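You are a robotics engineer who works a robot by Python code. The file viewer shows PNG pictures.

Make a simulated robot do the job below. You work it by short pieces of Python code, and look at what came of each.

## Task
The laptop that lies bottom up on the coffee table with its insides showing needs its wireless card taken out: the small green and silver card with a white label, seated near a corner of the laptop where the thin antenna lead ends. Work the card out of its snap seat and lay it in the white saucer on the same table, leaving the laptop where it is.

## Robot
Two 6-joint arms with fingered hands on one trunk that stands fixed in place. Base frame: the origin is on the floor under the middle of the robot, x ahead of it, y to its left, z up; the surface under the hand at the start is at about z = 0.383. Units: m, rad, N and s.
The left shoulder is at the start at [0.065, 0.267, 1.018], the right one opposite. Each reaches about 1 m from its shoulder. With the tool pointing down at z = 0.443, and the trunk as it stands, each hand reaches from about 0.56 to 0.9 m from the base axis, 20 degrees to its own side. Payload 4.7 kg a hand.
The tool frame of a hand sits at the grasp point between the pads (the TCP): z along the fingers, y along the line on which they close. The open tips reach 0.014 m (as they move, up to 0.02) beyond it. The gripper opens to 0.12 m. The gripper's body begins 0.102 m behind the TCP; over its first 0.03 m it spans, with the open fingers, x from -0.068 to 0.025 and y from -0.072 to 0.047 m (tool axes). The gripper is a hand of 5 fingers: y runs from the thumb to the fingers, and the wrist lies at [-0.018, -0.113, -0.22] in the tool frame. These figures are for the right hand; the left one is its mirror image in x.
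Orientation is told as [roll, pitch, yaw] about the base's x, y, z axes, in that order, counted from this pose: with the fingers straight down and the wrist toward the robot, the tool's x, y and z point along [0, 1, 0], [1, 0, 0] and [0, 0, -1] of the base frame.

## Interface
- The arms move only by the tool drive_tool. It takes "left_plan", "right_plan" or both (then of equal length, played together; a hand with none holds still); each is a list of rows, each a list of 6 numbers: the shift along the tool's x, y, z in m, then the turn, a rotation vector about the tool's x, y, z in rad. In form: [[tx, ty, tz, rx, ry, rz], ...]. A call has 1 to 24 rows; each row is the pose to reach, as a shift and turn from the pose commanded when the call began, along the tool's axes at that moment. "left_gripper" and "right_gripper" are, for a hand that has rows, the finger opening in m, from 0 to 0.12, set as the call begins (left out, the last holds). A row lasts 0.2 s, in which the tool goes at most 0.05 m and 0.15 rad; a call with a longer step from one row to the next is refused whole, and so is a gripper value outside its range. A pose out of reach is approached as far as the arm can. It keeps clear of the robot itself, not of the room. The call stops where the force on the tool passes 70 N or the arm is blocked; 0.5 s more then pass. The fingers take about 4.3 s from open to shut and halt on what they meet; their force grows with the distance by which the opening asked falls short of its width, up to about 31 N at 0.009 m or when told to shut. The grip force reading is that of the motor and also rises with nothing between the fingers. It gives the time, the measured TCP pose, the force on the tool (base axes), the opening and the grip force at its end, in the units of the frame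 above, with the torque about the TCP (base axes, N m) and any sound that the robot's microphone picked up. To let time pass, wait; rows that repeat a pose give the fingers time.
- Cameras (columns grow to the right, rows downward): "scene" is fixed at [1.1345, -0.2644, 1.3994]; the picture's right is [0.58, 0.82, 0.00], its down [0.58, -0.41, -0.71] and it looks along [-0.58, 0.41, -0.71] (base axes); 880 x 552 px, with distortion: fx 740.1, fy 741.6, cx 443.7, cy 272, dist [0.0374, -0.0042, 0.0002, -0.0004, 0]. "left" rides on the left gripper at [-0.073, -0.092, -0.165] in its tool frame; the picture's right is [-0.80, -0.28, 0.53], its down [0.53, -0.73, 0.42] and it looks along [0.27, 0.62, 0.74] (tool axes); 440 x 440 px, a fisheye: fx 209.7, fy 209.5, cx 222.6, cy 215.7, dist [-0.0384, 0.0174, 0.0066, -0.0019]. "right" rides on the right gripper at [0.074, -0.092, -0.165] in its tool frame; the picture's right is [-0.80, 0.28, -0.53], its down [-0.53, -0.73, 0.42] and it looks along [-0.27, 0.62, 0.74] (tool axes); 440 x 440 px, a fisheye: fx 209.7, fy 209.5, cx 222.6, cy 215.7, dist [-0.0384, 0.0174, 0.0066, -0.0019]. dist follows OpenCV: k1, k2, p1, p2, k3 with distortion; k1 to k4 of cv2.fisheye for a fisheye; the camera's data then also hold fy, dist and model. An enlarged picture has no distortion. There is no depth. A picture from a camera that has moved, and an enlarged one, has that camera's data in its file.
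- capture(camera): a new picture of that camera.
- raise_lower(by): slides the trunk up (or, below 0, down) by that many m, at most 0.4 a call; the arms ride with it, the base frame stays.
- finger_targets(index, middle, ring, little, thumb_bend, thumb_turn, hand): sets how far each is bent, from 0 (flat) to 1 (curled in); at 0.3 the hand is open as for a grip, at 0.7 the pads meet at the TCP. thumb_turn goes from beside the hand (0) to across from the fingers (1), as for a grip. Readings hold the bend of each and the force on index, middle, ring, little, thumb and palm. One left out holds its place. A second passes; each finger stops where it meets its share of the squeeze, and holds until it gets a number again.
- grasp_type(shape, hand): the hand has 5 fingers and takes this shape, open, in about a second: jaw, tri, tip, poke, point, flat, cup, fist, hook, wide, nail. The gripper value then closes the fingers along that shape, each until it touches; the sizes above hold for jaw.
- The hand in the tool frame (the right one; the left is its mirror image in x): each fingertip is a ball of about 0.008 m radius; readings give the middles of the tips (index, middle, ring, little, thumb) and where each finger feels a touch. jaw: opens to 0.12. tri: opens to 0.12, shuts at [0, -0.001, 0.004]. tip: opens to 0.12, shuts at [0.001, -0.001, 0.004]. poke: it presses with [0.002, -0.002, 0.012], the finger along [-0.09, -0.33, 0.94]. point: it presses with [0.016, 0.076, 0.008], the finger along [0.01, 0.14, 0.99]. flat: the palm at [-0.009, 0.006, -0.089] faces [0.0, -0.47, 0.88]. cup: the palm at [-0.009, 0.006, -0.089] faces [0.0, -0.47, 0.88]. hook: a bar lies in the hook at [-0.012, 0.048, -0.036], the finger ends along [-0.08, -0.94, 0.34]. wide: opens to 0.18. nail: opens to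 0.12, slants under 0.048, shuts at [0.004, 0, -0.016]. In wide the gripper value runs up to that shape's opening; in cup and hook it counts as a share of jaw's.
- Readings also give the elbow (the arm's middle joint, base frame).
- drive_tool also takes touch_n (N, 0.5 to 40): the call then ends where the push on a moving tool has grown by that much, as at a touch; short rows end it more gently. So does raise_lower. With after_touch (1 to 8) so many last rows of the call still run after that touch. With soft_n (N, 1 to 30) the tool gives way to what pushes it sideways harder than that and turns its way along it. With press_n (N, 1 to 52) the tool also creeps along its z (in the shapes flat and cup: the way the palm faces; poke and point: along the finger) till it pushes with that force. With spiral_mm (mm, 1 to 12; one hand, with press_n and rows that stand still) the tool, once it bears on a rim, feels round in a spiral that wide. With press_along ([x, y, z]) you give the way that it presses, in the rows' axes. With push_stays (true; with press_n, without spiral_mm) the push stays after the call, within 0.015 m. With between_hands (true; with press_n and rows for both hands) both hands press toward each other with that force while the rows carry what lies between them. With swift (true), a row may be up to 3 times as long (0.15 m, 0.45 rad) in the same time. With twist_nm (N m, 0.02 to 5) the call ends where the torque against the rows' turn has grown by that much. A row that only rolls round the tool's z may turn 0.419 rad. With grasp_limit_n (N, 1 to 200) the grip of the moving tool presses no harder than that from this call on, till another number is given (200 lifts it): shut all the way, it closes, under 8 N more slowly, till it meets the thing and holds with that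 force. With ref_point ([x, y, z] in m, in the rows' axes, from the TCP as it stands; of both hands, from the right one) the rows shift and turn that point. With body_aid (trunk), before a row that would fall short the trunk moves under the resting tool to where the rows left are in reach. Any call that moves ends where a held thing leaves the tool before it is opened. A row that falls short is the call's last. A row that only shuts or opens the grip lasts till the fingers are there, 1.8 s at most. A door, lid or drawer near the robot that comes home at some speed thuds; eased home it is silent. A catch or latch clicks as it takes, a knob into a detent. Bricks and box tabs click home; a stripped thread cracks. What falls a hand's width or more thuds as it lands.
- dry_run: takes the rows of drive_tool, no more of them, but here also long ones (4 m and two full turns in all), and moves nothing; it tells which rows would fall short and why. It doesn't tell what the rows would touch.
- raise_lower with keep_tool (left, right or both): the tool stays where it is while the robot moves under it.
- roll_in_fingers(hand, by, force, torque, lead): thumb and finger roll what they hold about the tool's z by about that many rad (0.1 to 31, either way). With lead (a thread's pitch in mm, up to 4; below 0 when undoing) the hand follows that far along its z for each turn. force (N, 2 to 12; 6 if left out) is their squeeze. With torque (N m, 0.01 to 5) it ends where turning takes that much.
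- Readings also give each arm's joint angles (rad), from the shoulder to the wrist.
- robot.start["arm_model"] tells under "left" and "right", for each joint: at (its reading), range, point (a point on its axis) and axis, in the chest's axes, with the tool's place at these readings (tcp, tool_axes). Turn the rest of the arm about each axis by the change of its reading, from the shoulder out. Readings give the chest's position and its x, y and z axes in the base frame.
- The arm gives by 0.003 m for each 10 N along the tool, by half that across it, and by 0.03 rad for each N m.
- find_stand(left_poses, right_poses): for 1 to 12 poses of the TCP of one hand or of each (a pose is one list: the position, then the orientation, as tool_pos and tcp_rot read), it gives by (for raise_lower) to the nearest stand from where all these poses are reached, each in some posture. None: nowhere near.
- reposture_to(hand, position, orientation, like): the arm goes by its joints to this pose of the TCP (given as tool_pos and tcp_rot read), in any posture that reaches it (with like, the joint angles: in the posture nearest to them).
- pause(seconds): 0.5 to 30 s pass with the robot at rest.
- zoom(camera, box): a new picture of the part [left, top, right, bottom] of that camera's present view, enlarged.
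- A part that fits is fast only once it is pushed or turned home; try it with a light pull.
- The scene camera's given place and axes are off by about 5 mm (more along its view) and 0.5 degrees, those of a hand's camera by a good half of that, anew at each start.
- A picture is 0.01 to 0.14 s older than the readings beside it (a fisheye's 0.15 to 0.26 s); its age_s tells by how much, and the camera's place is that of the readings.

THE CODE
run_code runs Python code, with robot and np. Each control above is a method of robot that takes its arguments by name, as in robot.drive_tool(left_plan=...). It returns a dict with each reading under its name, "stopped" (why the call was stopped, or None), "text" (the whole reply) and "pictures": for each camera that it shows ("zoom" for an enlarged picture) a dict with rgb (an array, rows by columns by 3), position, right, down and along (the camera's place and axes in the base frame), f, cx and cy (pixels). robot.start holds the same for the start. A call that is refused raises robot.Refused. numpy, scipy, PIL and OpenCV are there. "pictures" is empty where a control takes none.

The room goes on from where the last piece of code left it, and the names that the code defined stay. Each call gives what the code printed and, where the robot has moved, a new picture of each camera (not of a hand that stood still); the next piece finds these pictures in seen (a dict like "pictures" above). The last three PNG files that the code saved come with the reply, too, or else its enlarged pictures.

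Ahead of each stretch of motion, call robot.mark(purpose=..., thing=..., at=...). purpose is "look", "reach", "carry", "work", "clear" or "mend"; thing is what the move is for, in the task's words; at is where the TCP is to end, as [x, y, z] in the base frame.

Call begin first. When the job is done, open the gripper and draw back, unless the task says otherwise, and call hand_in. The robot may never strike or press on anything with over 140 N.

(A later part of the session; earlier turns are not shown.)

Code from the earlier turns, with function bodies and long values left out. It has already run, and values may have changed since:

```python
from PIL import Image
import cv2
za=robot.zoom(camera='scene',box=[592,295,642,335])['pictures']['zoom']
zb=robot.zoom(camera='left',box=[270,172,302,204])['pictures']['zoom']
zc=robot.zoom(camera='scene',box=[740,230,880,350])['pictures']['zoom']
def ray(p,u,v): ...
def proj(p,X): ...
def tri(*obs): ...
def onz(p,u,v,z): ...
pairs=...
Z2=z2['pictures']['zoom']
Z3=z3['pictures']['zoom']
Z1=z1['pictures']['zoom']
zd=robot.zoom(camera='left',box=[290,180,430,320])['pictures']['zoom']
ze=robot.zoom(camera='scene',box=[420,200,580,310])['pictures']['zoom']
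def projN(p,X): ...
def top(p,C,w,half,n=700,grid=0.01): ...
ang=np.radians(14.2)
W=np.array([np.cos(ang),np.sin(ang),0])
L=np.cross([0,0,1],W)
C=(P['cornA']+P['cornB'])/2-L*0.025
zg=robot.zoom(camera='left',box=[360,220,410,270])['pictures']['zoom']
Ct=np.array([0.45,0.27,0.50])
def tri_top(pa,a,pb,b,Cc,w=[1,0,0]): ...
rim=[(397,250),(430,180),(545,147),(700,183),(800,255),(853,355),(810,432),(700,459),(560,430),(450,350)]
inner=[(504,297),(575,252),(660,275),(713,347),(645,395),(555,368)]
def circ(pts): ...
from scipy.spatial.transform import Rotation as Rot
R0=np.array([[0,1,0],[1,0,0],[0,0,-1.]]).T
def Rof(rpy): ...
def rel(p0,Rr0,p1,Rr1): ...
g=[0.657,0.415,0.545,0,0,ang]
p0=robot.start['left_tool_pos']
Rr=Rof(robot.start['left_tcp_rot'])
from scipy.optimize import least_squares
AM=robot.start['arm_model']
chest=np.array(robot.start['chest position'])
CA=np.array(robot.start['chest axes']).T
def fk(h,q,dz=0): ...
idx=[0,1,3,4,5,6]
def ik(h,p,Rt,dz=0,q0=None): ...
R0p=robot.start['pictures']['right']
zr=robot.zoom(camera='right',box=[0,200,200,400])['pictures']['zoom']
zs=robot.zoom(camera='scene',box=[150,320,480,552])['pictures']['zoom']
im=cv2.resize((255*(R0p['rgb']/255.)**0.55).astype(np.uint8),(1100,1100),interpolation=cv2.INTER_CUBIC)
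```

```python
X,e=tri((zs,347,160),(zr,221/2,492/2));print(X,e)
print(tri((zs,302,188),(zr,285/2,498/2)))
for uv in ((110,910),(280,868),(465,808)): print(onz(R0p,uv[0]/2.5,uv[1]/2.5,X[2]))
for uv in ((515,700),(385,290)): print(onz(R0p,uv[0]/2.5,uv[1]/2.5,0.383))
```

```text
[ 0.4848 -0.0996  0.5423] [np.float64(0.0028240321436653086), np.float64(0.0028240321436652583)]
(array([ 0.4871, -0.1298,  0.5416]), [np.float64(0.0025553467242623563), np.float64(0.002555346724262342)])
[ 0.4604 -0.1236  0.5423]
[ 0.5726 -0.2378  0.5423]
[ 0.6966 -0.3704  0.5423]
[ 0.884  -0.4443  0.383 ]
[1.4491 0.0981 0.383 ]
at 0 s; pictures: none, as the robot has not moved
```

```python
cmd_p=np.array(robot.start['left_tool_pos']);cmd_R=Rof([0,0,0])
def show(r):
    print('stopped',r['stopped'])
    print('\n'.join(l for l in r['text'].split('\n') if not l.startswith('right') and not l.startswith('chest axes')))
def line(p1,R1,n,p0=None,R0_=None,ease=True):
    p0=cmd_p if p0 is None else p0;Ra=cmd_R if R0_ is None else R0_
    rv=Rot.from_matrix(Ra.T@R1).as_rotvec();rows=[]
    for i in range(1,n+1):
        s=i/n
        if ease: s=0.5-0.5*np.cos(np.pi*s)
        rows.append(rel(cmd_p,cmd_R,p0+(np.array(p1)-p0)*s,Ra@Rot.from_rotvec(rv*s).as_matrix()))
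    return rows
Rg=Rof([0,0,ang])
G=C+L*0.015
hover=np.array([G[0],G[1],0.745])
rows=line(hover,Rg,12)
print(robot.dry_run(left_plan=rows)['text'])
robot.mark(purpose='reach',thing='wireless card',at=[G[0],G[1],0.595])
r=robot.grasp_type(shape='nail',hand='left');show(r)
r=robot.drive_tool(left_plan=rows,left_gripper=0.040);show(r)
cmd_p=hover.copy();cmd_R=Rg
```

```text
every row is in reach
left fingertips at the last pose, as now bent (base frame): [[0.721, 0.426, 0.742], [0.717, 0.446, 0.741], [0.713, 0.465, 0.746], [0.706, 0.482, 0.768], [0.587, 0.4, 0.743]]
stopped None
time_s: 0.9
left_tool_pos: [0.4626, 0.5012, 0.7561]
left_tcp_rot: [-0.001, 0.002, 0.001]
left_contact_force: [-0.9, -0.2, 0.8]
left_ft_torque: [-0.01, 0.02, -0.02]
left_gripper_width: 0.1144
left_grip_force: 0.0
left_shape: nail
left_bend: [0.3, 0.9, 0.94, 0.92, 0.31, 0.97]
left_finger forces: [0.0, 0.1, 0.0, 0.0, 0.0, 0.0]
left_fingertips: [[-0.0006, 0.0675, 0.0034], [0.0108, -0.0048, -0.0498], [0.0302, -0.0079, -0.0647], [0.0433, -0.0113, -0.0661], [-0.0005, -0.0685, 0.002]]
left_joint angles: [-0.215, 1.655, 0.0, 2.297, 0.993, -0.892, 0.906]
left_elbow: [0.0767, 0.6928, 1.047]
trunk travel left (down, up): [-0.494, 0.446]
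chest position: [0.0033, 0.0006, 1.0169]
stopped None
time_s: 4.5
left_tool_pos: [0.6538, 0.4174, 0.7456]
left_tcp_rot: [0.0, 0.003, 0.246]
left_contact_force: [-0.3, 0.1, -0.4]
left_ft_torque: [0.0, -0.02, -0.01]
left_gripper_width: 0.0401
left_grip_force: 0.1
left_shape: nail
left_bend: [0.67, 0.93, 0.95, 0.96, 0.48, 1.0]
left_finger forces: [0.1, 0.0, 0.0, 0.0, 0.0, 0.0]
left_fingertips: [[-0.0022, 0.0292, -0.0147], [0.0112, -0.005, -0.0572], [0.0298, -0.0084, -0.066], [0.0438, -0.0102, -0.0726], [-0.0019, -0.0302, -0.0159]]
left_joint angles: [0.536, 0.668, 0.0, 1.969, 0.48, -1.833, 0.546]
left_elbow: [0.3123, 0.5084, 0.7526]
left joints allow a turn about the tool's z of: [1.92, -0.349]
trunk travel left (down, up): [-0.494, 0.446]
chest position: [0.0046, 0.0004, 1.0169]
at 4 s; pictures: scene, left
```

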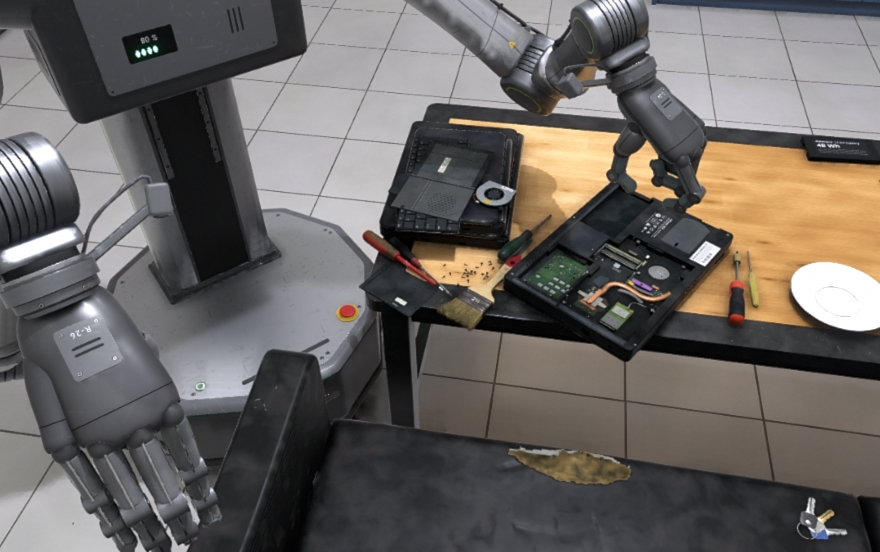

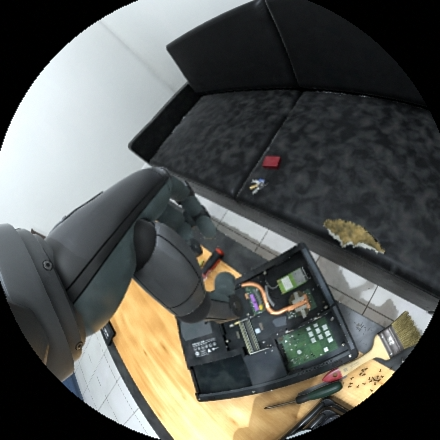

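```python
L1=seen['left'];S1=seen['scene'];r1=r
zh=robot.zoom(camera='left',box=[270,260,315,305])['pictures']['zoom']
zi=robot.zoom(camera='scene',box=[600,140,720,220])['pictures']['zoom']
zj=robot.zoom(camera='left',box=[160,200,280,320])['pictures']['zoom']
for z in (0.595,0.523):
    q,e=ik('left',np.array([G[0],G[1],z]),Rg,-0.15,r['left_joint angles']);print(q,e,fk('left',q,-0.15)[2][3:6])
for dz in (-0.13,-0.15,-0.18):
  for pitch in (-0.1,-0.15,-0.2):
    q,e=ik('left',np.array([0.83,0.724,0.515]),Rof([0,pitch,0.6]),dz,r['left_joint angles']);print(dz,pitch,q,round(e,4),fk('left',q,dz)[2][3])
print('fan top',tri((Z1,96,65),(zd,211,155)))
```

```text
[ 0.5375  0.6574  0.      1.945   0.4663 -1.8185  0.5329] 3.022596235024093e-14 [array([0.3139, 0.5045, 0.6019]), array([0.4037, 0.4835, 0.6605]), array([0.5421, 0.4058, 0.8153])]
[ 0.4339  0.5768  0.      1.892   0.3688 -1.679   0.4734] 4.733840932756834e-12 [array([0.2813, 0.4831, 0.5607]), array([0.3795, 0.4684, 0.6061]), array([0.5421, 0.4058, 0.7433])]
-0.13 -0.1 [ 1.0563  0.7521  0.      0.1706  0.416  -0.6763  0.1176] 0.0016 [0.4396 0.4885 0.7995]
-0.13 -0.15 [ 0.9248  0.7534  0.      0.4299  0.3792 -0.7537  0.2322] 0.0 [0.4137 0.5028 0.7549]
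-0.13 -0.2 [ 0.8548  0.7524  0.      0.5555  0.3477 -0.7586  0.2996] 0.0 [0.3977 0.5094 0.7322]
-0.15 -0.1 [ 1.0044  0.7678  0.      0.3343  0.401  -0.7904  0.1734] 0.0 [0.4277 0.4993 0.7647]
-0.15 -0.15 [ 0.9104  0.769   0.      0.5116  0.3769 -0.8217  0.2537] 0.0 [0.4082 0.5094 0.7337]
-0.15 -0.2 [ 0.8494  0.7682  0.      0.6178  0.3501 -0.8166  0.3116] 0.0 [0.3941 0.5151 0.7142]
-0.18 -0.1 [ 0.9794  0.7903  0.      0.4652  0.3961 -0.8969  0.2099] 0.0 [0.4192 0.5094 0.7311]
-0.18 -0.15 [ 0.9074  0.7915  0.      0.595   0.3791 -0.9036  0.2703] 0.0 [0.404  0.517  0.7079]
-0.18 -0.2 [ 0.8523  0.7914  0.      0.6882  0.3567 -0.8918  0.3212] 0.0 [0.3914 0.5223 0.6906]
fan top (array([0.3577, 0.3928, 0.5803]), [np.float64(0.0026989641265674344), np.float64(0.002698964126567401)])
at 4 s; pictures: 025_zoom.png, 026_zoom.png, 027_zoom.png
```

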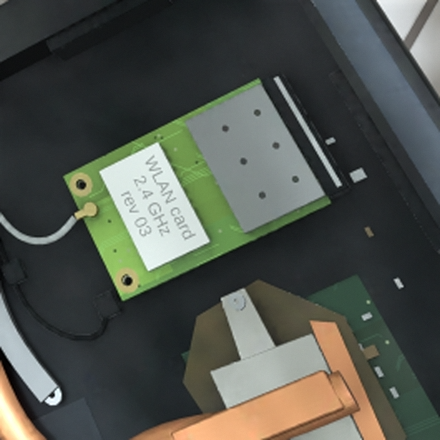

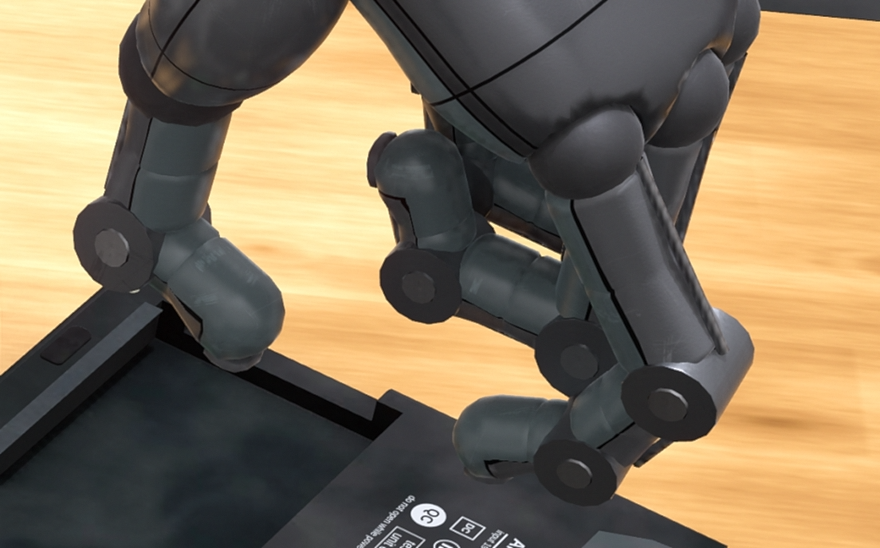

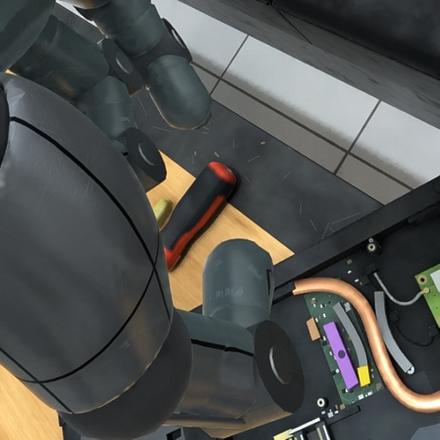

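```python
for dz in (0,0.03,0.06):
  for z in (0.595,0.523):
    q,e=ik('left',np.array([G[0],G[1],z]),Rg,dz,r['left_joint angles']);print(dz,z,q,fk('left',q,dz)[2][3:5])
print('model elbow now',fk('left',r['left_joint angles'])[2][3])
third={'holeA':(126,280),'holeB':(81,184),'cornB':(63.5,176),'cornA':(122,301),'plug':(89,209),'lab1':(147,271),'lab2':(99,168),'lab3':(159,142),'lab4':(209,242),
'sh1':(245,233),'sh2':(187,119),'sh3':(260,85),'sh4':(320,196),'screw':(238,303),'bar1':(340,186),'bar2':(276,77)}
def WL(X): d=np.array(X)-C;return np.round([d@W*1000,d@L*1000,X[2]*1000],1)
for k,(a,b) in pairs.items():
    X,e=tri((za,*a),(zb,*b),(zh,*third[k]));X2,e2=tri((zb,*b),(zh,*third[k]));print(k,WL(X),np.round(e,4),WL(X2),np.round(e2,4))
print('chip',WL(tri((zb,371,222),(zh,399,283))[0]),WL(tri((zb,340,201),(zh,369,232))[0]))
print('block corner',WL(tri((zb,249,329),(zh,210,370))[0]),WL(tri((za,250,58),(zh,210,370))[0]))
print('brown pad corner',WL(tri((zb,229,314),(zh,196,315))[0]),WL(tri((za,319,133),(zh,196,315))[0]))
print('copper end',WL(tri((zb,232,373),(Z2,326,112))[0]))
# finger joints in tool frame
def toT(X,r): return Rof(r['left_tcp_rot']).T@(np.array(X)-np.array(r['left_tool_pos']))
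def frT(x,r): return np.array(r['left_tool_pos'])+Rof(r['left_tcp_rot'])@np.array(x)
X,e=tri((zi,111,245),(zj,281,366));print('thumb joint',toT(X,r),e)
X,e=tri((zi,573,473),(zj,175,42));print('index joint',toT(X,r),e)
for i in (0,4): print(proj(zi,frT(r['left_fingertips'][i],r)),proj(zj,frT(r['left_fingertips'][i],r)))
zk=robot.zoom(camera='scene',box=[380,0,640,160])['pictures']['zoom']
zl=robot.zoom(camera='scene',box=[370,115,530,250])['pictures']['zoom']
```

```text
0 0.595 [ 0.3455  0.4927  0.      1.7951  0.2805 -1.5066  0.4124] [array([0.2498, 0.4571, 0.6764]), array([0.3551, 0.45  , 0.7047])]
0 0.523 [ 0.2889  0.4235  0.      1.6692  0.2178 -1.3309  0.3648] [array([0.228 , 0.4334, 0.6544]), array([0.3367, 0.4331, 0.6643])]
0.03 0.595 [ 0.3189  0.4626  0.      1.7469  0.2523 -1.4352  0.3914] [array([0.2397, 0.4471, 0.6962]), array([0.3468, 0.4429, 0.717 ])]
0.03 0.523 [ 0.2729  0.3979  0.      1.6059  0.1968 -1.2536  0.3479] [array([0.2216, 0.4241, 0.6777]), array([0.3308, 0.4265, 0.6794])]
0.06 0.595 [ 0.2965  0.4343  0.      1.6926  0.2271 -1.3612  0.3721] [array([0.231 , 0.4372, 0.7175]), array([0.3394, 0.4359, 0.7306])]
0.06 0.523 [ 0.2619  0.3742  0.      1.5359  0.1784 -1.1738  0.3328] [array([0.2172, 0.4152, 0.7024]), array([0.3261, 0.4201, 0.6955])]
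model elbow now [0.3126 0.5083 0.7542]
holeA [ -9.7  20.5 535.1] [0.0023 0.0024 0.003 ] [ -4.9  20.9 526.6] [0.0007 0.0007]
holeB [ 13.   20.3 535. ] [0.0021 0.0026 0.0032] [ 18.5  20.7 525.8] [0.0007 0.0007]
cornB [ 16.4  23.2 535. ] [0.002  0.0025 0.0031] [ 21.8  23.6 525.9] [0.0007 0.0007]
cornA [-13.1  23.5 534.5] [0.0023 0.0024 0.0031] [ -8.4  24.  525.9] [0.0006 0.0006]
plug [  6.5  20.5 537.3] [0.0022 0.0024 0.0031] [ 11.8  20.9 528.5] [0.0006 0.0006]
lab1 [-10.5  14.8 535.6] [0.0018 0.0021 0.0032] [ -5.9  14.8 526.6] [0.0003 0.0003]
lab2 [ 13.3  14.7 535.8] [0.0022 0.0026 0.0038] [ 19.7  14.8 524.6] [0.0001 0.0001]
lab3 [ 13.2  -0.5 536.4] [0.0021 0.0025 0.003 ] [ 18.5  -0.6 527.5] [0.0008 0.0008]
lab4 [-10.3  -0.2 536.3] [0.0023 0.0024 0.0029] [ -5.7  -0.2 528.3] [0.0007 0.0007]
sh1 [-11.8  -7.8 535.7] [0.0021 0.0023 0.0031] [ -7.1  -8.2 526.7] [0.0005 0.0005]
sh2 [ 14.7  -8.4 535.9] [0.0021 0.0027 0.0033] [ 20.7  -8.7 525.9] [0.0007 0.0007]
sh3 [ 14.6 -26.8 536.4] [0.0022 0.0024 0.0026] [ 19.3 -27.2 528.8] [0.0009 0.0009]
sh4 [-11.7 -26.5 536.4] [0.0025 0.002  0.0025] [ -7.6 -26.7 529.5] [0.0004 0.0004]
screw [-23.5   0.8 536.1] [0.0023 0.0025 0.003 ] [-19.    0.7 527.5] [0.0008 0.0008]
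bar1 [-11.5 -30.4 536.3] [0.0024 0.0026 0.0029] [ -6.9 -31.  528. ] [0.0009 0.0009]
bar2 [ 14.3 -30.5 536.4] [0.0022 0.0026 0.0029] [ 19.6 -31.2 527.6] [0.0008 0.0008]
chip [-28.  -30.9 523.9] [-16.8 -31.  524.5]
block corner [-28.8  12.6 528.3] [-32.4   8.8 541.5]
brown pad corner [-16.5  11.2 521.4] [-21.4   6.7 538.3]
copper end [-42.4  26.2 539. ]
thumb joint [-0.0147 -0.0546 -0.0312] [np.float64(0.0009855813964471417), np.float64(0.000985581396447028)]
index joint [-0.0103  0.0458 -0.0244] [np.float64(0.00024404314799506173), np.float64(0.00024404314799501362)]
[505.879  453.7196] [186.0079 109.2301]
[242.073  323.0331] [239.1355 294.0547]
at 4 s; pictures: 028_zoom.png, 029_zoom.png
```

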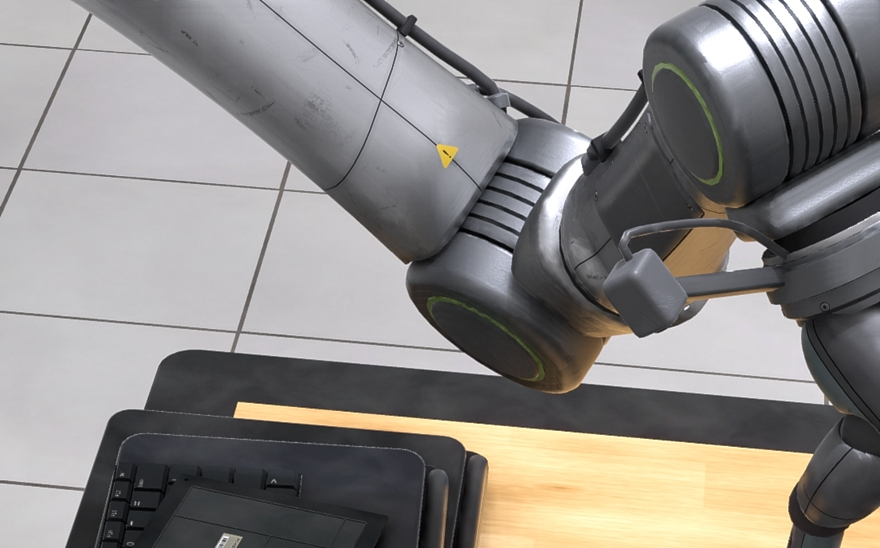

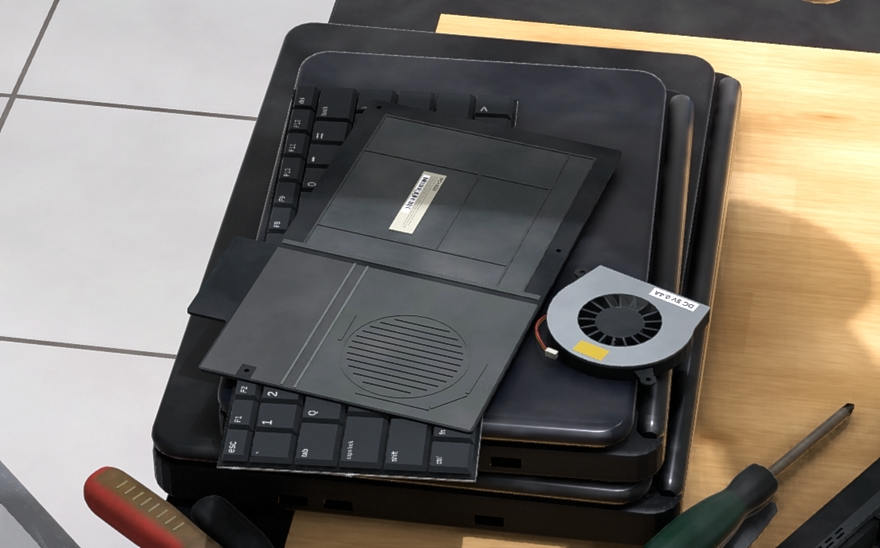

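```python
def jaxis(h,q,j):
    m=AM[h];R=np.eye(3)
    for i in range(j):
        a=np.array(m['axis'][i],float)
        if np.linalg.norm(a)>0.5: R=R@Rot.from_rotvec(a/np.linalg.norm(a)*(q[i]-m['at'][i])).as_matrix()
    return CA@R@np.array(m['axis'][j])
E=np.array(r['left_elbow']);a=jaxis('left',r['left_joint angles'],3);print(a)
for s in (-0.06,0,0.04,0.05,0.06,0.07): print(s,proj(zk,E+s*a))
d=(E-zk['position'])@zk['along'];print('radius',110/zk['f']*d)
for dz in (0,0.04,0.06):
    q,e=ik('left',np.array([G[0],G[1],0.52]),Rg,dz,r['left_joint angles']);a=jaxis('left',q,3);Ee=fk('left',q,dz)[2][3]
    print(dz,Ee,a,'lowest',Ee[2]-0.065*abs(a[2])-0.05*np.sqrt(1-a[2]**2))
print('cover label',tri((zl,418,202),(zd,351,295)),'cover hole',tri((zl,559,250),(zd,245,208)))
print([onz(zl,*uv,0.565) for uv in ((300,55),(665,75),(635,440))])
zm=robot.zoom(camera='left',box=[235,240,365,370])['pictures']['zoom']
Image.fromarray(cv2.resize(zm['rgb'],(880,880),interpolation=cv2.INTER_CUBIC)).save('a.png')
Image.fromarray(cv2.resize(Z3['rgb'],(880,880),interpolation=cv2.INTER_CUBIC)).save('b.png')
```

```text
[ 0.1836 -0.8    -0.5712]
-0.06 [602.122  154.5597]
0 [536.3579 254.4308]
0.04 [492.4152 321.1633]
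0.05 [481.417  337.8654]
0.06 [470.4137 354.5752]
0.07 [459.4055 371.2926]
radius 0.05463694788390333
0 [0.2273 0.4325 0.6537] [ 0.034  -0.9142 -0.4038] lowest 0.5817004547863707
0.04 [0.2195 0.4202 0.6853] [ 0.0229 -0.9268 -0.3748] lowest 0.6145446972733846
0.06 [0.2168 0.4143 0.7019] [ 0.0184 -0.9323 -0.3611] lowest 0.6318227874202569
cover label (array([0.2382, 0.3709, 0.5781]), [np.float64(0.0028212591374466665), np.float64(0.002821259137446546)]) cover hole (array([0.3056, 0.3988, 0.582 ]), [np.float64(0.002135257881695126), np.float64(0.0021352578816951867)])
[array([0.0911, 0.4014, 0.565 ]), array([0.2063, 0.5358, 0.565 ]), array([0.4079, 0.3595, 0.565 ])]
at 4 s; pictures: a.png, b.png
```

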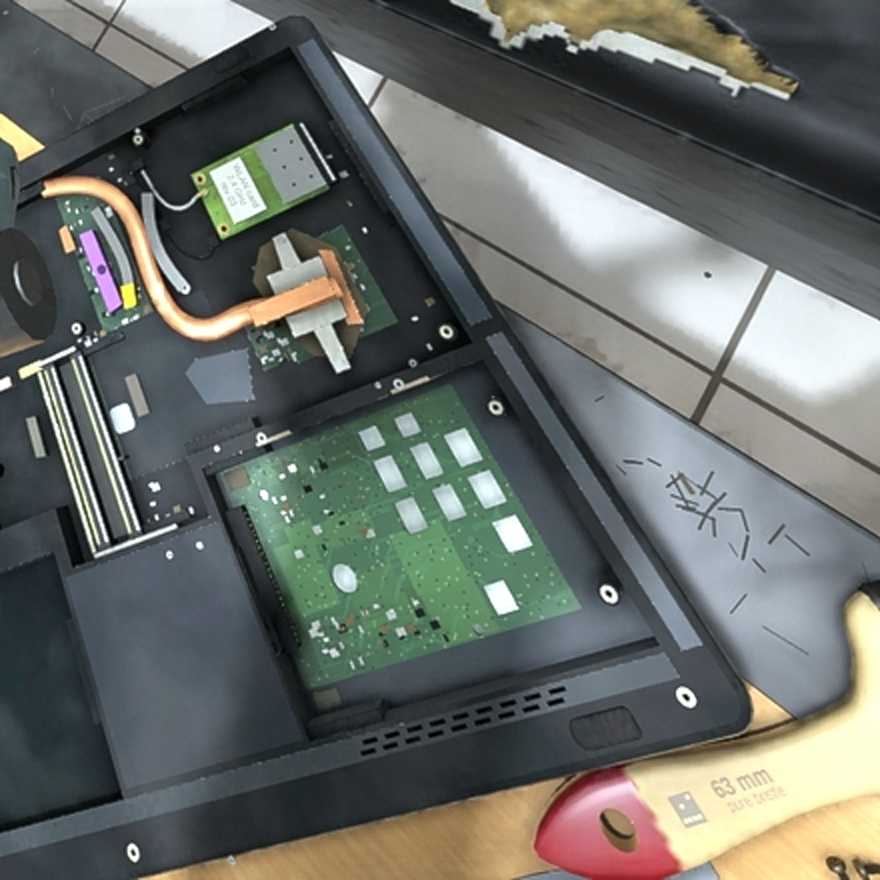

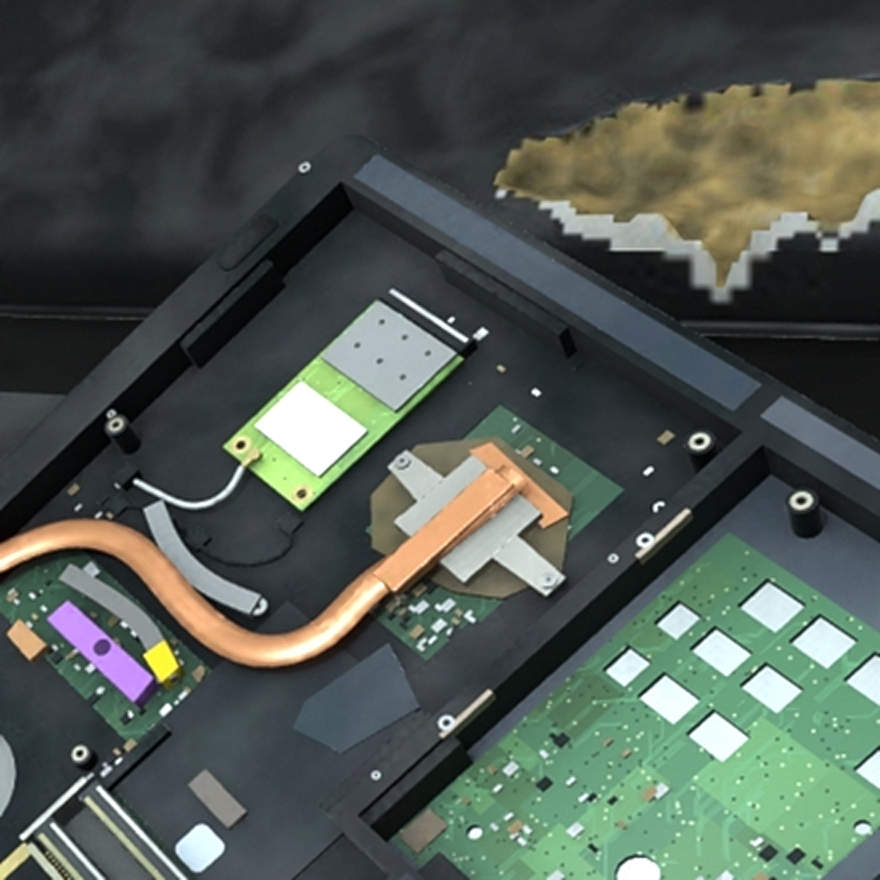

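```python
hover=np.array([G[0],G[1],0.565])+W*0.002+L*0.002
robot.mark(purpose='reach',thing='wireless card',at=list(hover))
r=robot.raise_lower(by=0.05,keep_tool='left');show(r)
rows=line(hover,Rg,10)
d=robot.dry_run(left_plan=rows)['text'];print(d)
assert 'every row' in d
r=robot.drive_tool(left_plan=rows);show(r)
cmd_p=hover.copy()
```

```text
stopped None
time_s: 6.0
left_tool_pos: [0.6515, 0.4171, 0.7465]
left_tcp_rot: [0.0, 0.004, 0.246]
left_contact_force: [0.1, 0.8, 0.5]
left_ft_torque: [-0.02, 0.0, 0.01]
left_gripper_width: 0.0401
left_grip_force: 0.1
left_shape: nail
left_bend: [0.67, 0.93, 0.95, 0.96, 0.48, 1.0]
left_finger forces: [0.0, 0.2, 0.0, 0.1, 0.0, 0.0]
left_fingertips: [[-0.0022, 0.0292, -0.0147], [0.0112, -0.005, -0.0572], [0.0298, -0.0084, -0.066], [0.0438, -0.0102, -0.0726], [-0.0019, -0.0302, -0.0159]]
left_joint angles: [0.457, 0.611, 0.0, 1.937, 0.408, -1.738, 0.503]
left_elbow: [0.2885, 0.4933, 0.7716]
trunk travel left (down, up): [-0.544, 0.396]
chest position: [0.0052, 0.001, 1.0686]
every row is in reach
left fingertips at the last pose, as now bent (base frame): [[0.684, 0.424, 0.582], [0.648, 0.428, 0.622], [0.64, 0.446, 0.632], [0.635, 0.459, 0.639], [0.626, 0.41, 0.583]]
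stopped None
time_s: 8.4
left_tool_pos: [0.6543, 0.4178, 0.5659]
left_tcp_rot: [0.0, 0.004, 0.246]
left_contact_force: [0.7, -0.9, 0.7]
left_ft_torque: [-0.01, 0.0, -0.01]
left_gripper_width: 0.0401
left_grip_force: 0.0
left_shape: nail
left_bend: [0.67, 0.93, 0.95, 0.96, 0.48, 1.0]
left_finger forces: [0.0, 0.0, 0.1, 0.0, 0.0, 0.0]
left_fingertips: [[-0.0022, 0.0292, -0.0147], [0.0112, -0.005, -0.0572], [0.0298, -0.0084, -0.066], [0.0438, -0.0102, -0.0726], [-0.0019, -0.0302, -0.0159]]
left_joint angles: [0.276, 0.424, 0.0, 1.677, 0.22, -1.325, 0.363]
left_elbow: [0.2225, 0.4335, 0.7053]
left joints allow a turn about the tool's z of: [2.793, -1.571]
trunk travel left (down, up): [-0.544, 0.396]
chest position: [0.005, 0.0008, 1.0686]
at 8 s; pictures: scene, right, left
```

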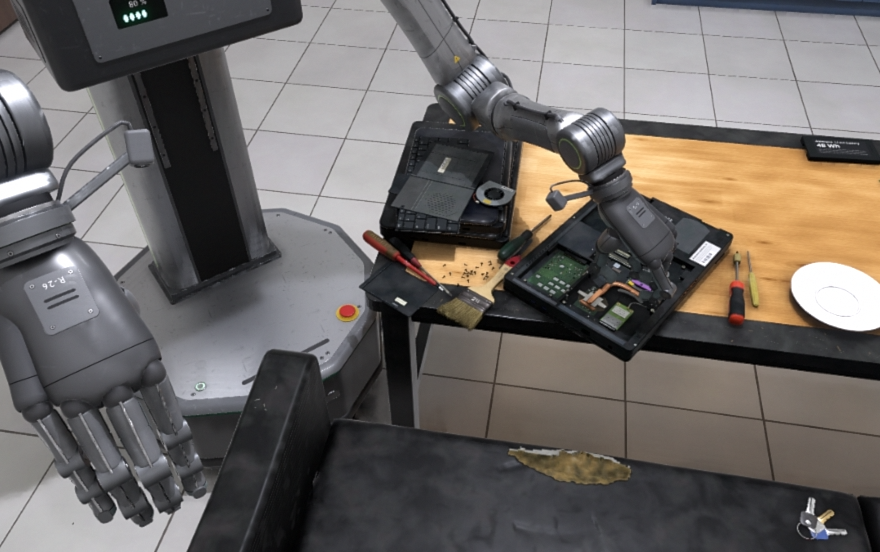

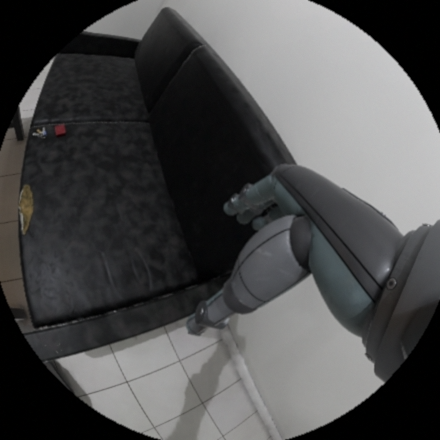

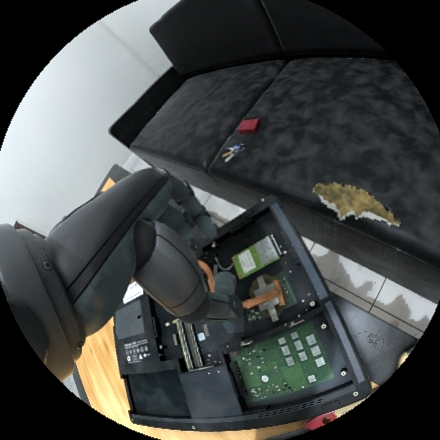

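```python
r2=r;L2=seen['left']
zn=robot.zoom(camera='left',box=[222,222,292,292])['pictures']['zoom']
zo=robot.zoom(camera='left',box=[180,195,320,335])['pictures']['zoom']
zp=robot.zoom(camera='scene',box=[570,255,690,340])['pictures']['zoom']
def up(p,name,g=0.75,k=2):
    im=(255*(p['rgb']/255.)**g).astype(np.uint8)
    Image.fromarray(cv2.resize(im,None,fx=k,fy=k,interpolation=cv2.INTER_CUBIC)).save(name)
up(zn,'a.png');up(zo,'b.png');up(zp,'c.png',k=1.5)
```

```text
at 8 s; pictures: a.png, b.png, c.png
```

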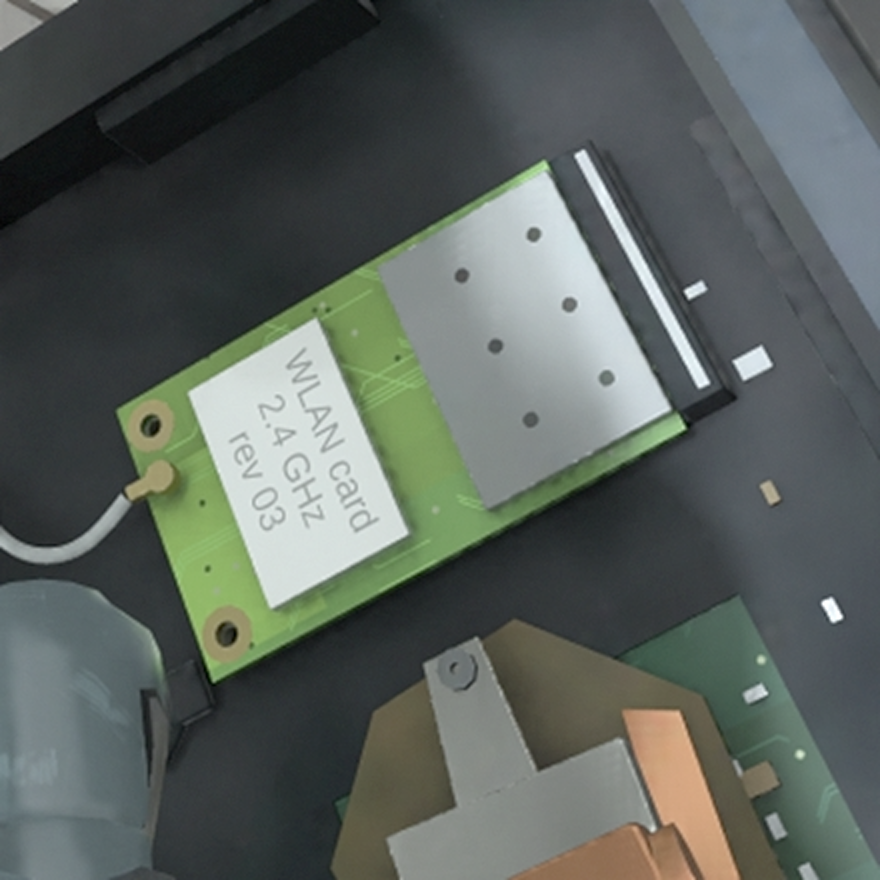

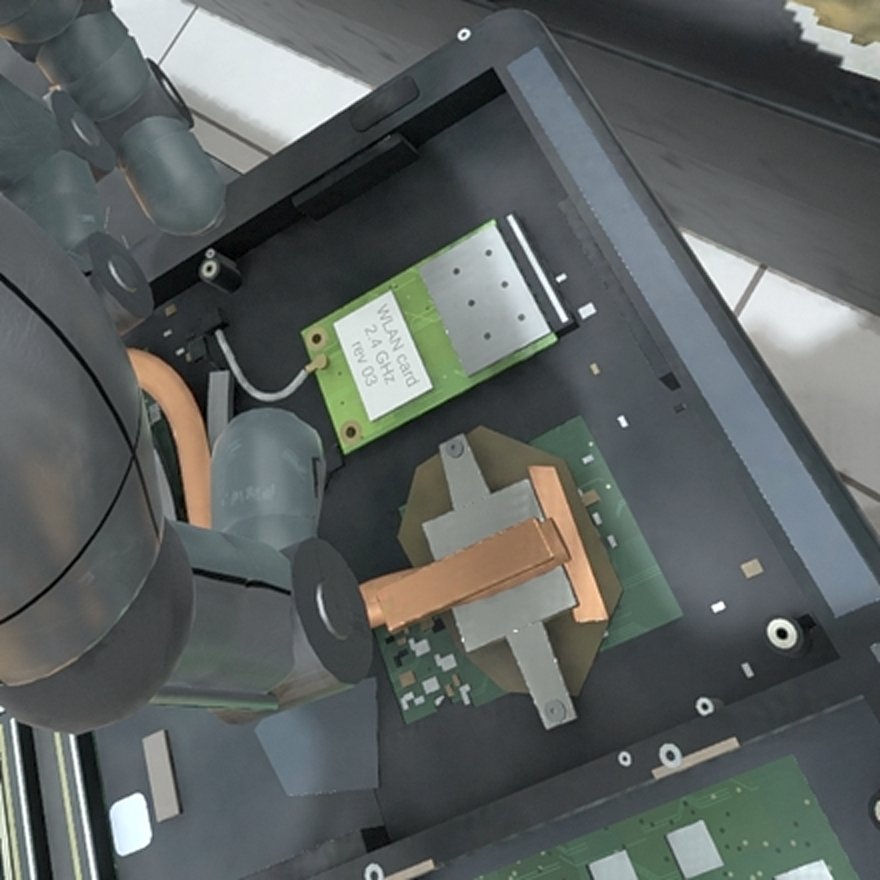

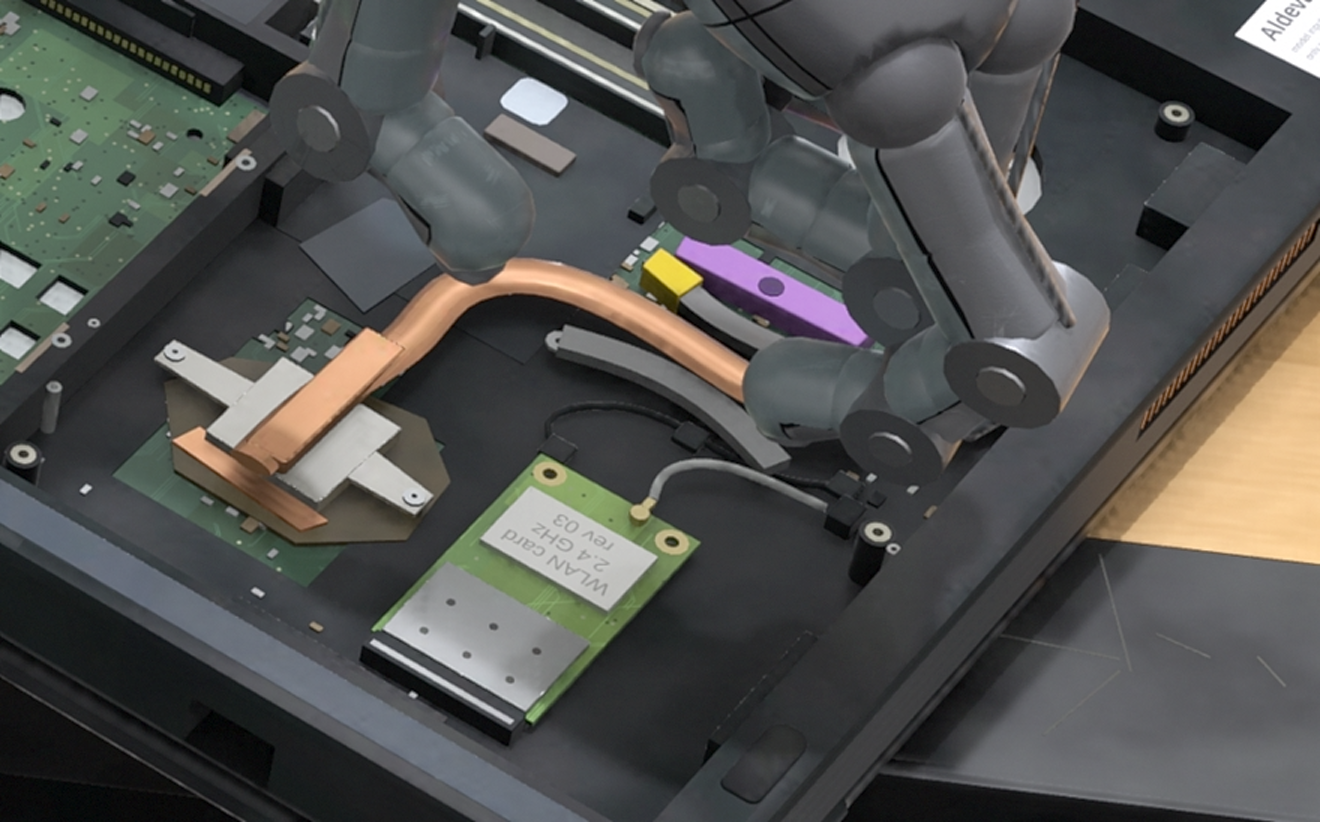

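```python
r0=robot.start
h=lambda u,v:((u-0.5)/2,(v-0.5)/2)
t=lambda u,v:((u-0.25)/1.5,(v-0.25)/1.5)
fourth={'holeA':(226,633),'holeB':(150,425),'cornB':(116,411),'cornA':(215,684),'plug':(160,475),'lab1':(272,608),'lab2':(189,393),'lab3':(317,319),'lab4':(410,535),
'sh1':(487,508),'sh2':(379,268),'sh3':(547,173),'sh4':(671,409),'screw':(457,668),'bar1':(704,386),'bar2':(580,152)}
OBS={}
for k,(a,b) in pairs.items():
    OBS[k]=[('s',za,a),(r1,zh,third[k]),(r2,zn,h(*fourth[k]))]+([] if k.startswith('lab') else [(r0,zb,b)])
OBS['chipW']=[('s',za,(47,291)),(r0,zb,(371,222)),(r1,zh,(399,283)),(r2,zn,h(832,610))]
OBS['chipB']=[('s',za,(129,339)),(r0,zb,(340,201)),(r1,zh,(369,232)),(r2,zn,h(769,492))]
OBS['cscrew']=[('s',Z2,(544,477)),(r0,zb,(172.5,29.5)),(r1,zm,h(272,27)),(r2,zo,h(464,35))]
OBS['post']=[('s',Z2,(659,241)),(r0,zb,(12,249)),(r1,zm,h(137,139)),(r2,zo,h(210,269))]
OBS['post2']=[('s',Z2,(57,185)),(r0,Z3,h(700,441)),(r1,zm,h(446,331)),(r2,zo,h(782,633))]
OBS['cscrew2']=[('s',ze,(500,366)),(r1,zm,h(686,697))]
OBS['cscrew3']=[('s',ze,(809,86)),(r1,zm,h(133,852))]
OBS['purple']=[('s',Z2,(586,66)),(r0,Z3,h(102,647)),(r1,zm,h(101,269))]
OBS['pcbcorner']=[('s',za,(117,284)),(r0,Z3,h(501,405)),(r2,zn,h(739,596))]
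OBS['blockA']=[('s',za,(250,58)),(r2,zn,h(388,837))]
OBS['blockB']=[('s',za,(131,165)),(r2,zn,h(622,739))]
OBS['tabA']=[('s',za,(295,153)),(r2,zn,h(424,664))]
OBS['tabB']=[('s',za,(268,180)),(r2,zn,h(479,637))]
OBS['padA']=[('s',za,(319,133)),(r2,zn,h(374,712))]
OBS['padB']=[('s',za,(258,216)),(r2,zn,h(517,619))]
OBS['cu1']=[('s',zp,t(404,348)),(r2,zo,h(381,585))]
OBS['cu2']=[('s',zp,t(366,328)),(r2,zo,h(389,630))]
OBS['custrip']=[('s',za,(146,191)),(r2,zn,h(623,710))]
OBS['rimin']=[(r0,Z3,h(342,183)),(r2,zo,h(496,68)),(r1,zm,h(288,47))]
OBS['tape']=[('s',Z2,(478,457)),(r0,Z3,h(354,176)),(r2,zo,h(507,65))]
OBS['redbox']=[]
del OBS['redbox']
HOBS={'tj':[('s',r1,zi,(111,245)),('h',r1,zj,(281,366)),('s',r2,zp,t(317,128)),('h',r2,zo,h(337,610))],
'ij':[('s',r1,zi,(573,473)),('s',r2,zp,t(889,450)),('h',r2,zo,h(172,94))],
'mj':[('s',r1,zi,(417,287)),('s',r2,zp,t(699,204)),('h',r2,zo,h(122,272))],
'tt':[('s',r2,zp,t(484,217)),('h',r2,zo,h(268,464)),('s',r1,zi,(242,315))],
'it':[('s',r2,zp,t(793,387)),('h',r2,zo,h(183,192)),('s',r1,zi,(495,435))]}
keys=list(OBS);hk=list(HOBS)
def corr(p,cam,x):
    q=dict(p)
    if isinstance(cam,str): dp=x[0:3];dR=Rot.from_rotvec(x[3:6]).as_matrix()
    else:
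        Rt=Rof(cam['left_tcp_rot']);dp=Rt@x[6:9];dR=Rot.from_rotvec(Rt@x[9:12]).as_matrix()
    q['position']=p['position']+dp
    for a in ('right','down','along'): q[a]=dR@p[a]
    return q
X0=[tri(*[(p,*uv) for c,p,uv in OBS[k]])[0] for k in keys]
H0=[[-0.0147,-0.0546,-0.031],[-0.01,0.046,-0.024],[0,0,-0.04],r2['left_fingertips'][4],r2['left_fingertips'][0]]
x0=np.r_[np.zeros(12),np.ravel(X0),np.ravel(H0)]
def res(x):
    o=[x[0:3]/0.005,x[3:6]/0.007,x[6:9]/0.003,x[9:12]/0.004]
    for i,k in enumerate(keys):
        X=x[12+3*i:15+3*i]
        for c,p,uv in OBS[k]:
            oo,d=ray(corr(p,c,x),*uv);o.append(np.cross(d,X-oo)/0.0006)
    b=12+3*len(keys)
    for i,k in enumerate(hk):
        Xh=x[b+3*i:b+3*i+3]
        for c,rr,p,uv in HOBS[k]:
            oo,d=ray(corr(p,'s' if c=='s' else rr,x),*uv);o.append(np.cross(d,frT(Xh,rr)-oo)/(0.001 if k in('tt','it') else 0.0004))
        if k in('tt','it'): o.append((Xh-H0[i])/0.0007)
    return np.concatenate(o)
sol=least_squares(res,x0,x_scale=0.001);xs=sol.x;print(xs[:12],sol.cost,len(sol.fun))
Q={k:xs[12+3*i:15+3*i] for i,k in enumerate(keys)}
wv=sum(Q[b]-Q[a] for a,b in (('cornA','cornB'),('holeA','holeB'),('sh1','sh2'),('sh4','sh3'),('bar1','bar2')));lv=(Q['cornA']+Q['cornB']-Q['sh3']-Q['sh4'])
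print('angles',np.degrees(np.arctan2(wv[1],wv[0])),np.degrees(np.arctan2(lv[1],lv[0]))-90)
C=(Q['cornA']+Q['cornB'])/2-L*0.025;print('C',C)
for k in keys: print(k,WL(Q[k]))
b=12+3*len(keys)
for i,k in enumerate(hk): print(k,xs[b+3*i:b+3*i+3],WL(frT(xs[b+3*i:b+3*i+3],r2)))
```

```text
[ 0.0069 -0.0089  0.008  -0.0067  0.006  -0.0095 -0.0011 -0.0036 -0.0052
  0.0102  0.0054  0.01  ] 46.67746218297023 408
angles 13.000259472042389 13.246664711037752
C [0.6605 0.401  0.527 ]
holeA [-11.6  22.1 527.5]
holeB [ 11.6  21.7 527.2]
cornB [ 15.1  24.7 527.2]
cornA [-15.1  25.3 526.9]
plug [  5.1  21.9 529.6]
lab1 [-12.   16.6 528.4]
lab2 [ 12.1  15.7 528.9]
lab3 [ 11.5   0.3 528.9]
lab4 [-12.5   1.  528.7]
sh1 [-14.1  -6.8 528.3]
sh2 [ 13.   -7.6 528.2]
sh3 [ 12.6 -26.5 528.5]
sh4 [-14.3 -26.  528.9]
screw [-25.9   2.1 528.8]
bar1 [-14.1 -29.9 528.8]
bar2 [ 12.3 -30.3 528.7]
chipW [-35.4 -29.5 525.2]
chipB [-24.1 -29.8 525.4]
cscrew [ 54.  -42.6 535.9]
post [ 38.8  38.4 534.3]
post2 [-77.6 -36.5 535.3]
cscrew2 [-179.2  -39.4  537.4]
cscrew3 [-180.3  150.7  533.1]
purple [ -4.2  81.9 529.7]
pcbcorner [-30.3 -22.7 524.3]
blockA [-35.7  14.5 528.4]
blockB [-37.5  -8.6 528. ]
tabA [-23.7   4.9 528.3]
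tabB [-23.9  -0.8 528.3]
padA [-24.3  12.2 525.2]
padB [-23.   -3.9 525.2]
cu1 [-43.2  25.8 533.3]
cu2 [-51.   27.7 531.7]
custrip [-34.8  -9.3 526. ]
rimin [ 43.5 -44.5 533.1]
tape [ 39.9 -47.  536.4]
tj [-0.0086 -0.0558 -0.0235] [-57.6   9.3 589.6]
ij [-0.008   0.0483 -0.0186] [ 46.4   9.7 584.3]
mj [ 0.0036  0.0046 -0.0358] [  2.8  21.4 601.6]
tt [-0.0016 -0.0292 -0.0156] [-31.   16.3 581.6]
it [-0.002   0.029  -0.0146] [ 27.2  15.7 580.4]
at 8 s; pictures: none, as the robot has not moved
```

```python
def enh(p,k=2,lo=0,hi=140):
    im=np.clip((p['rgb'].astype(float)-lo)/(hi-lo),0,1)**0.8
    return cv2.resize((im*255).astype(np.uint8),None,fx=k,fy=k,interpolation=cv2.INTER_CUBIC)
q1=robot.zoom(camera='left',box=[230,252,262,284])['pictures']['zoom']
q2=robot.zoom(camera='left',box=[256,236,288,268])['pictures']['zoom']
q3=robot.zoom(camera='left',box=[190,208,222,240])['pictures']['zoom']
q4=robot.zoom(camera='left',box=[210,265,246,301])['pictures']['zoom']
Image.fromarray(np.vstack([np.hstack([enh(q1,1.5),enh(q2,1.5)]),np.hstack([enh(q3,1.5),enh(q4,1.5)])])).save('a.png')
Image.fromarray(enh(za,1.6)).save('b.png')
q5=robot.zoom(camera='scene',box=[595,260,665,305])['pictures']['zoom']
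Image.fromarray(enh(q5,1.6,hi=170)).save('c.png')
```

```text
at 8 s; pictures: a.png, b.png, c.png
```

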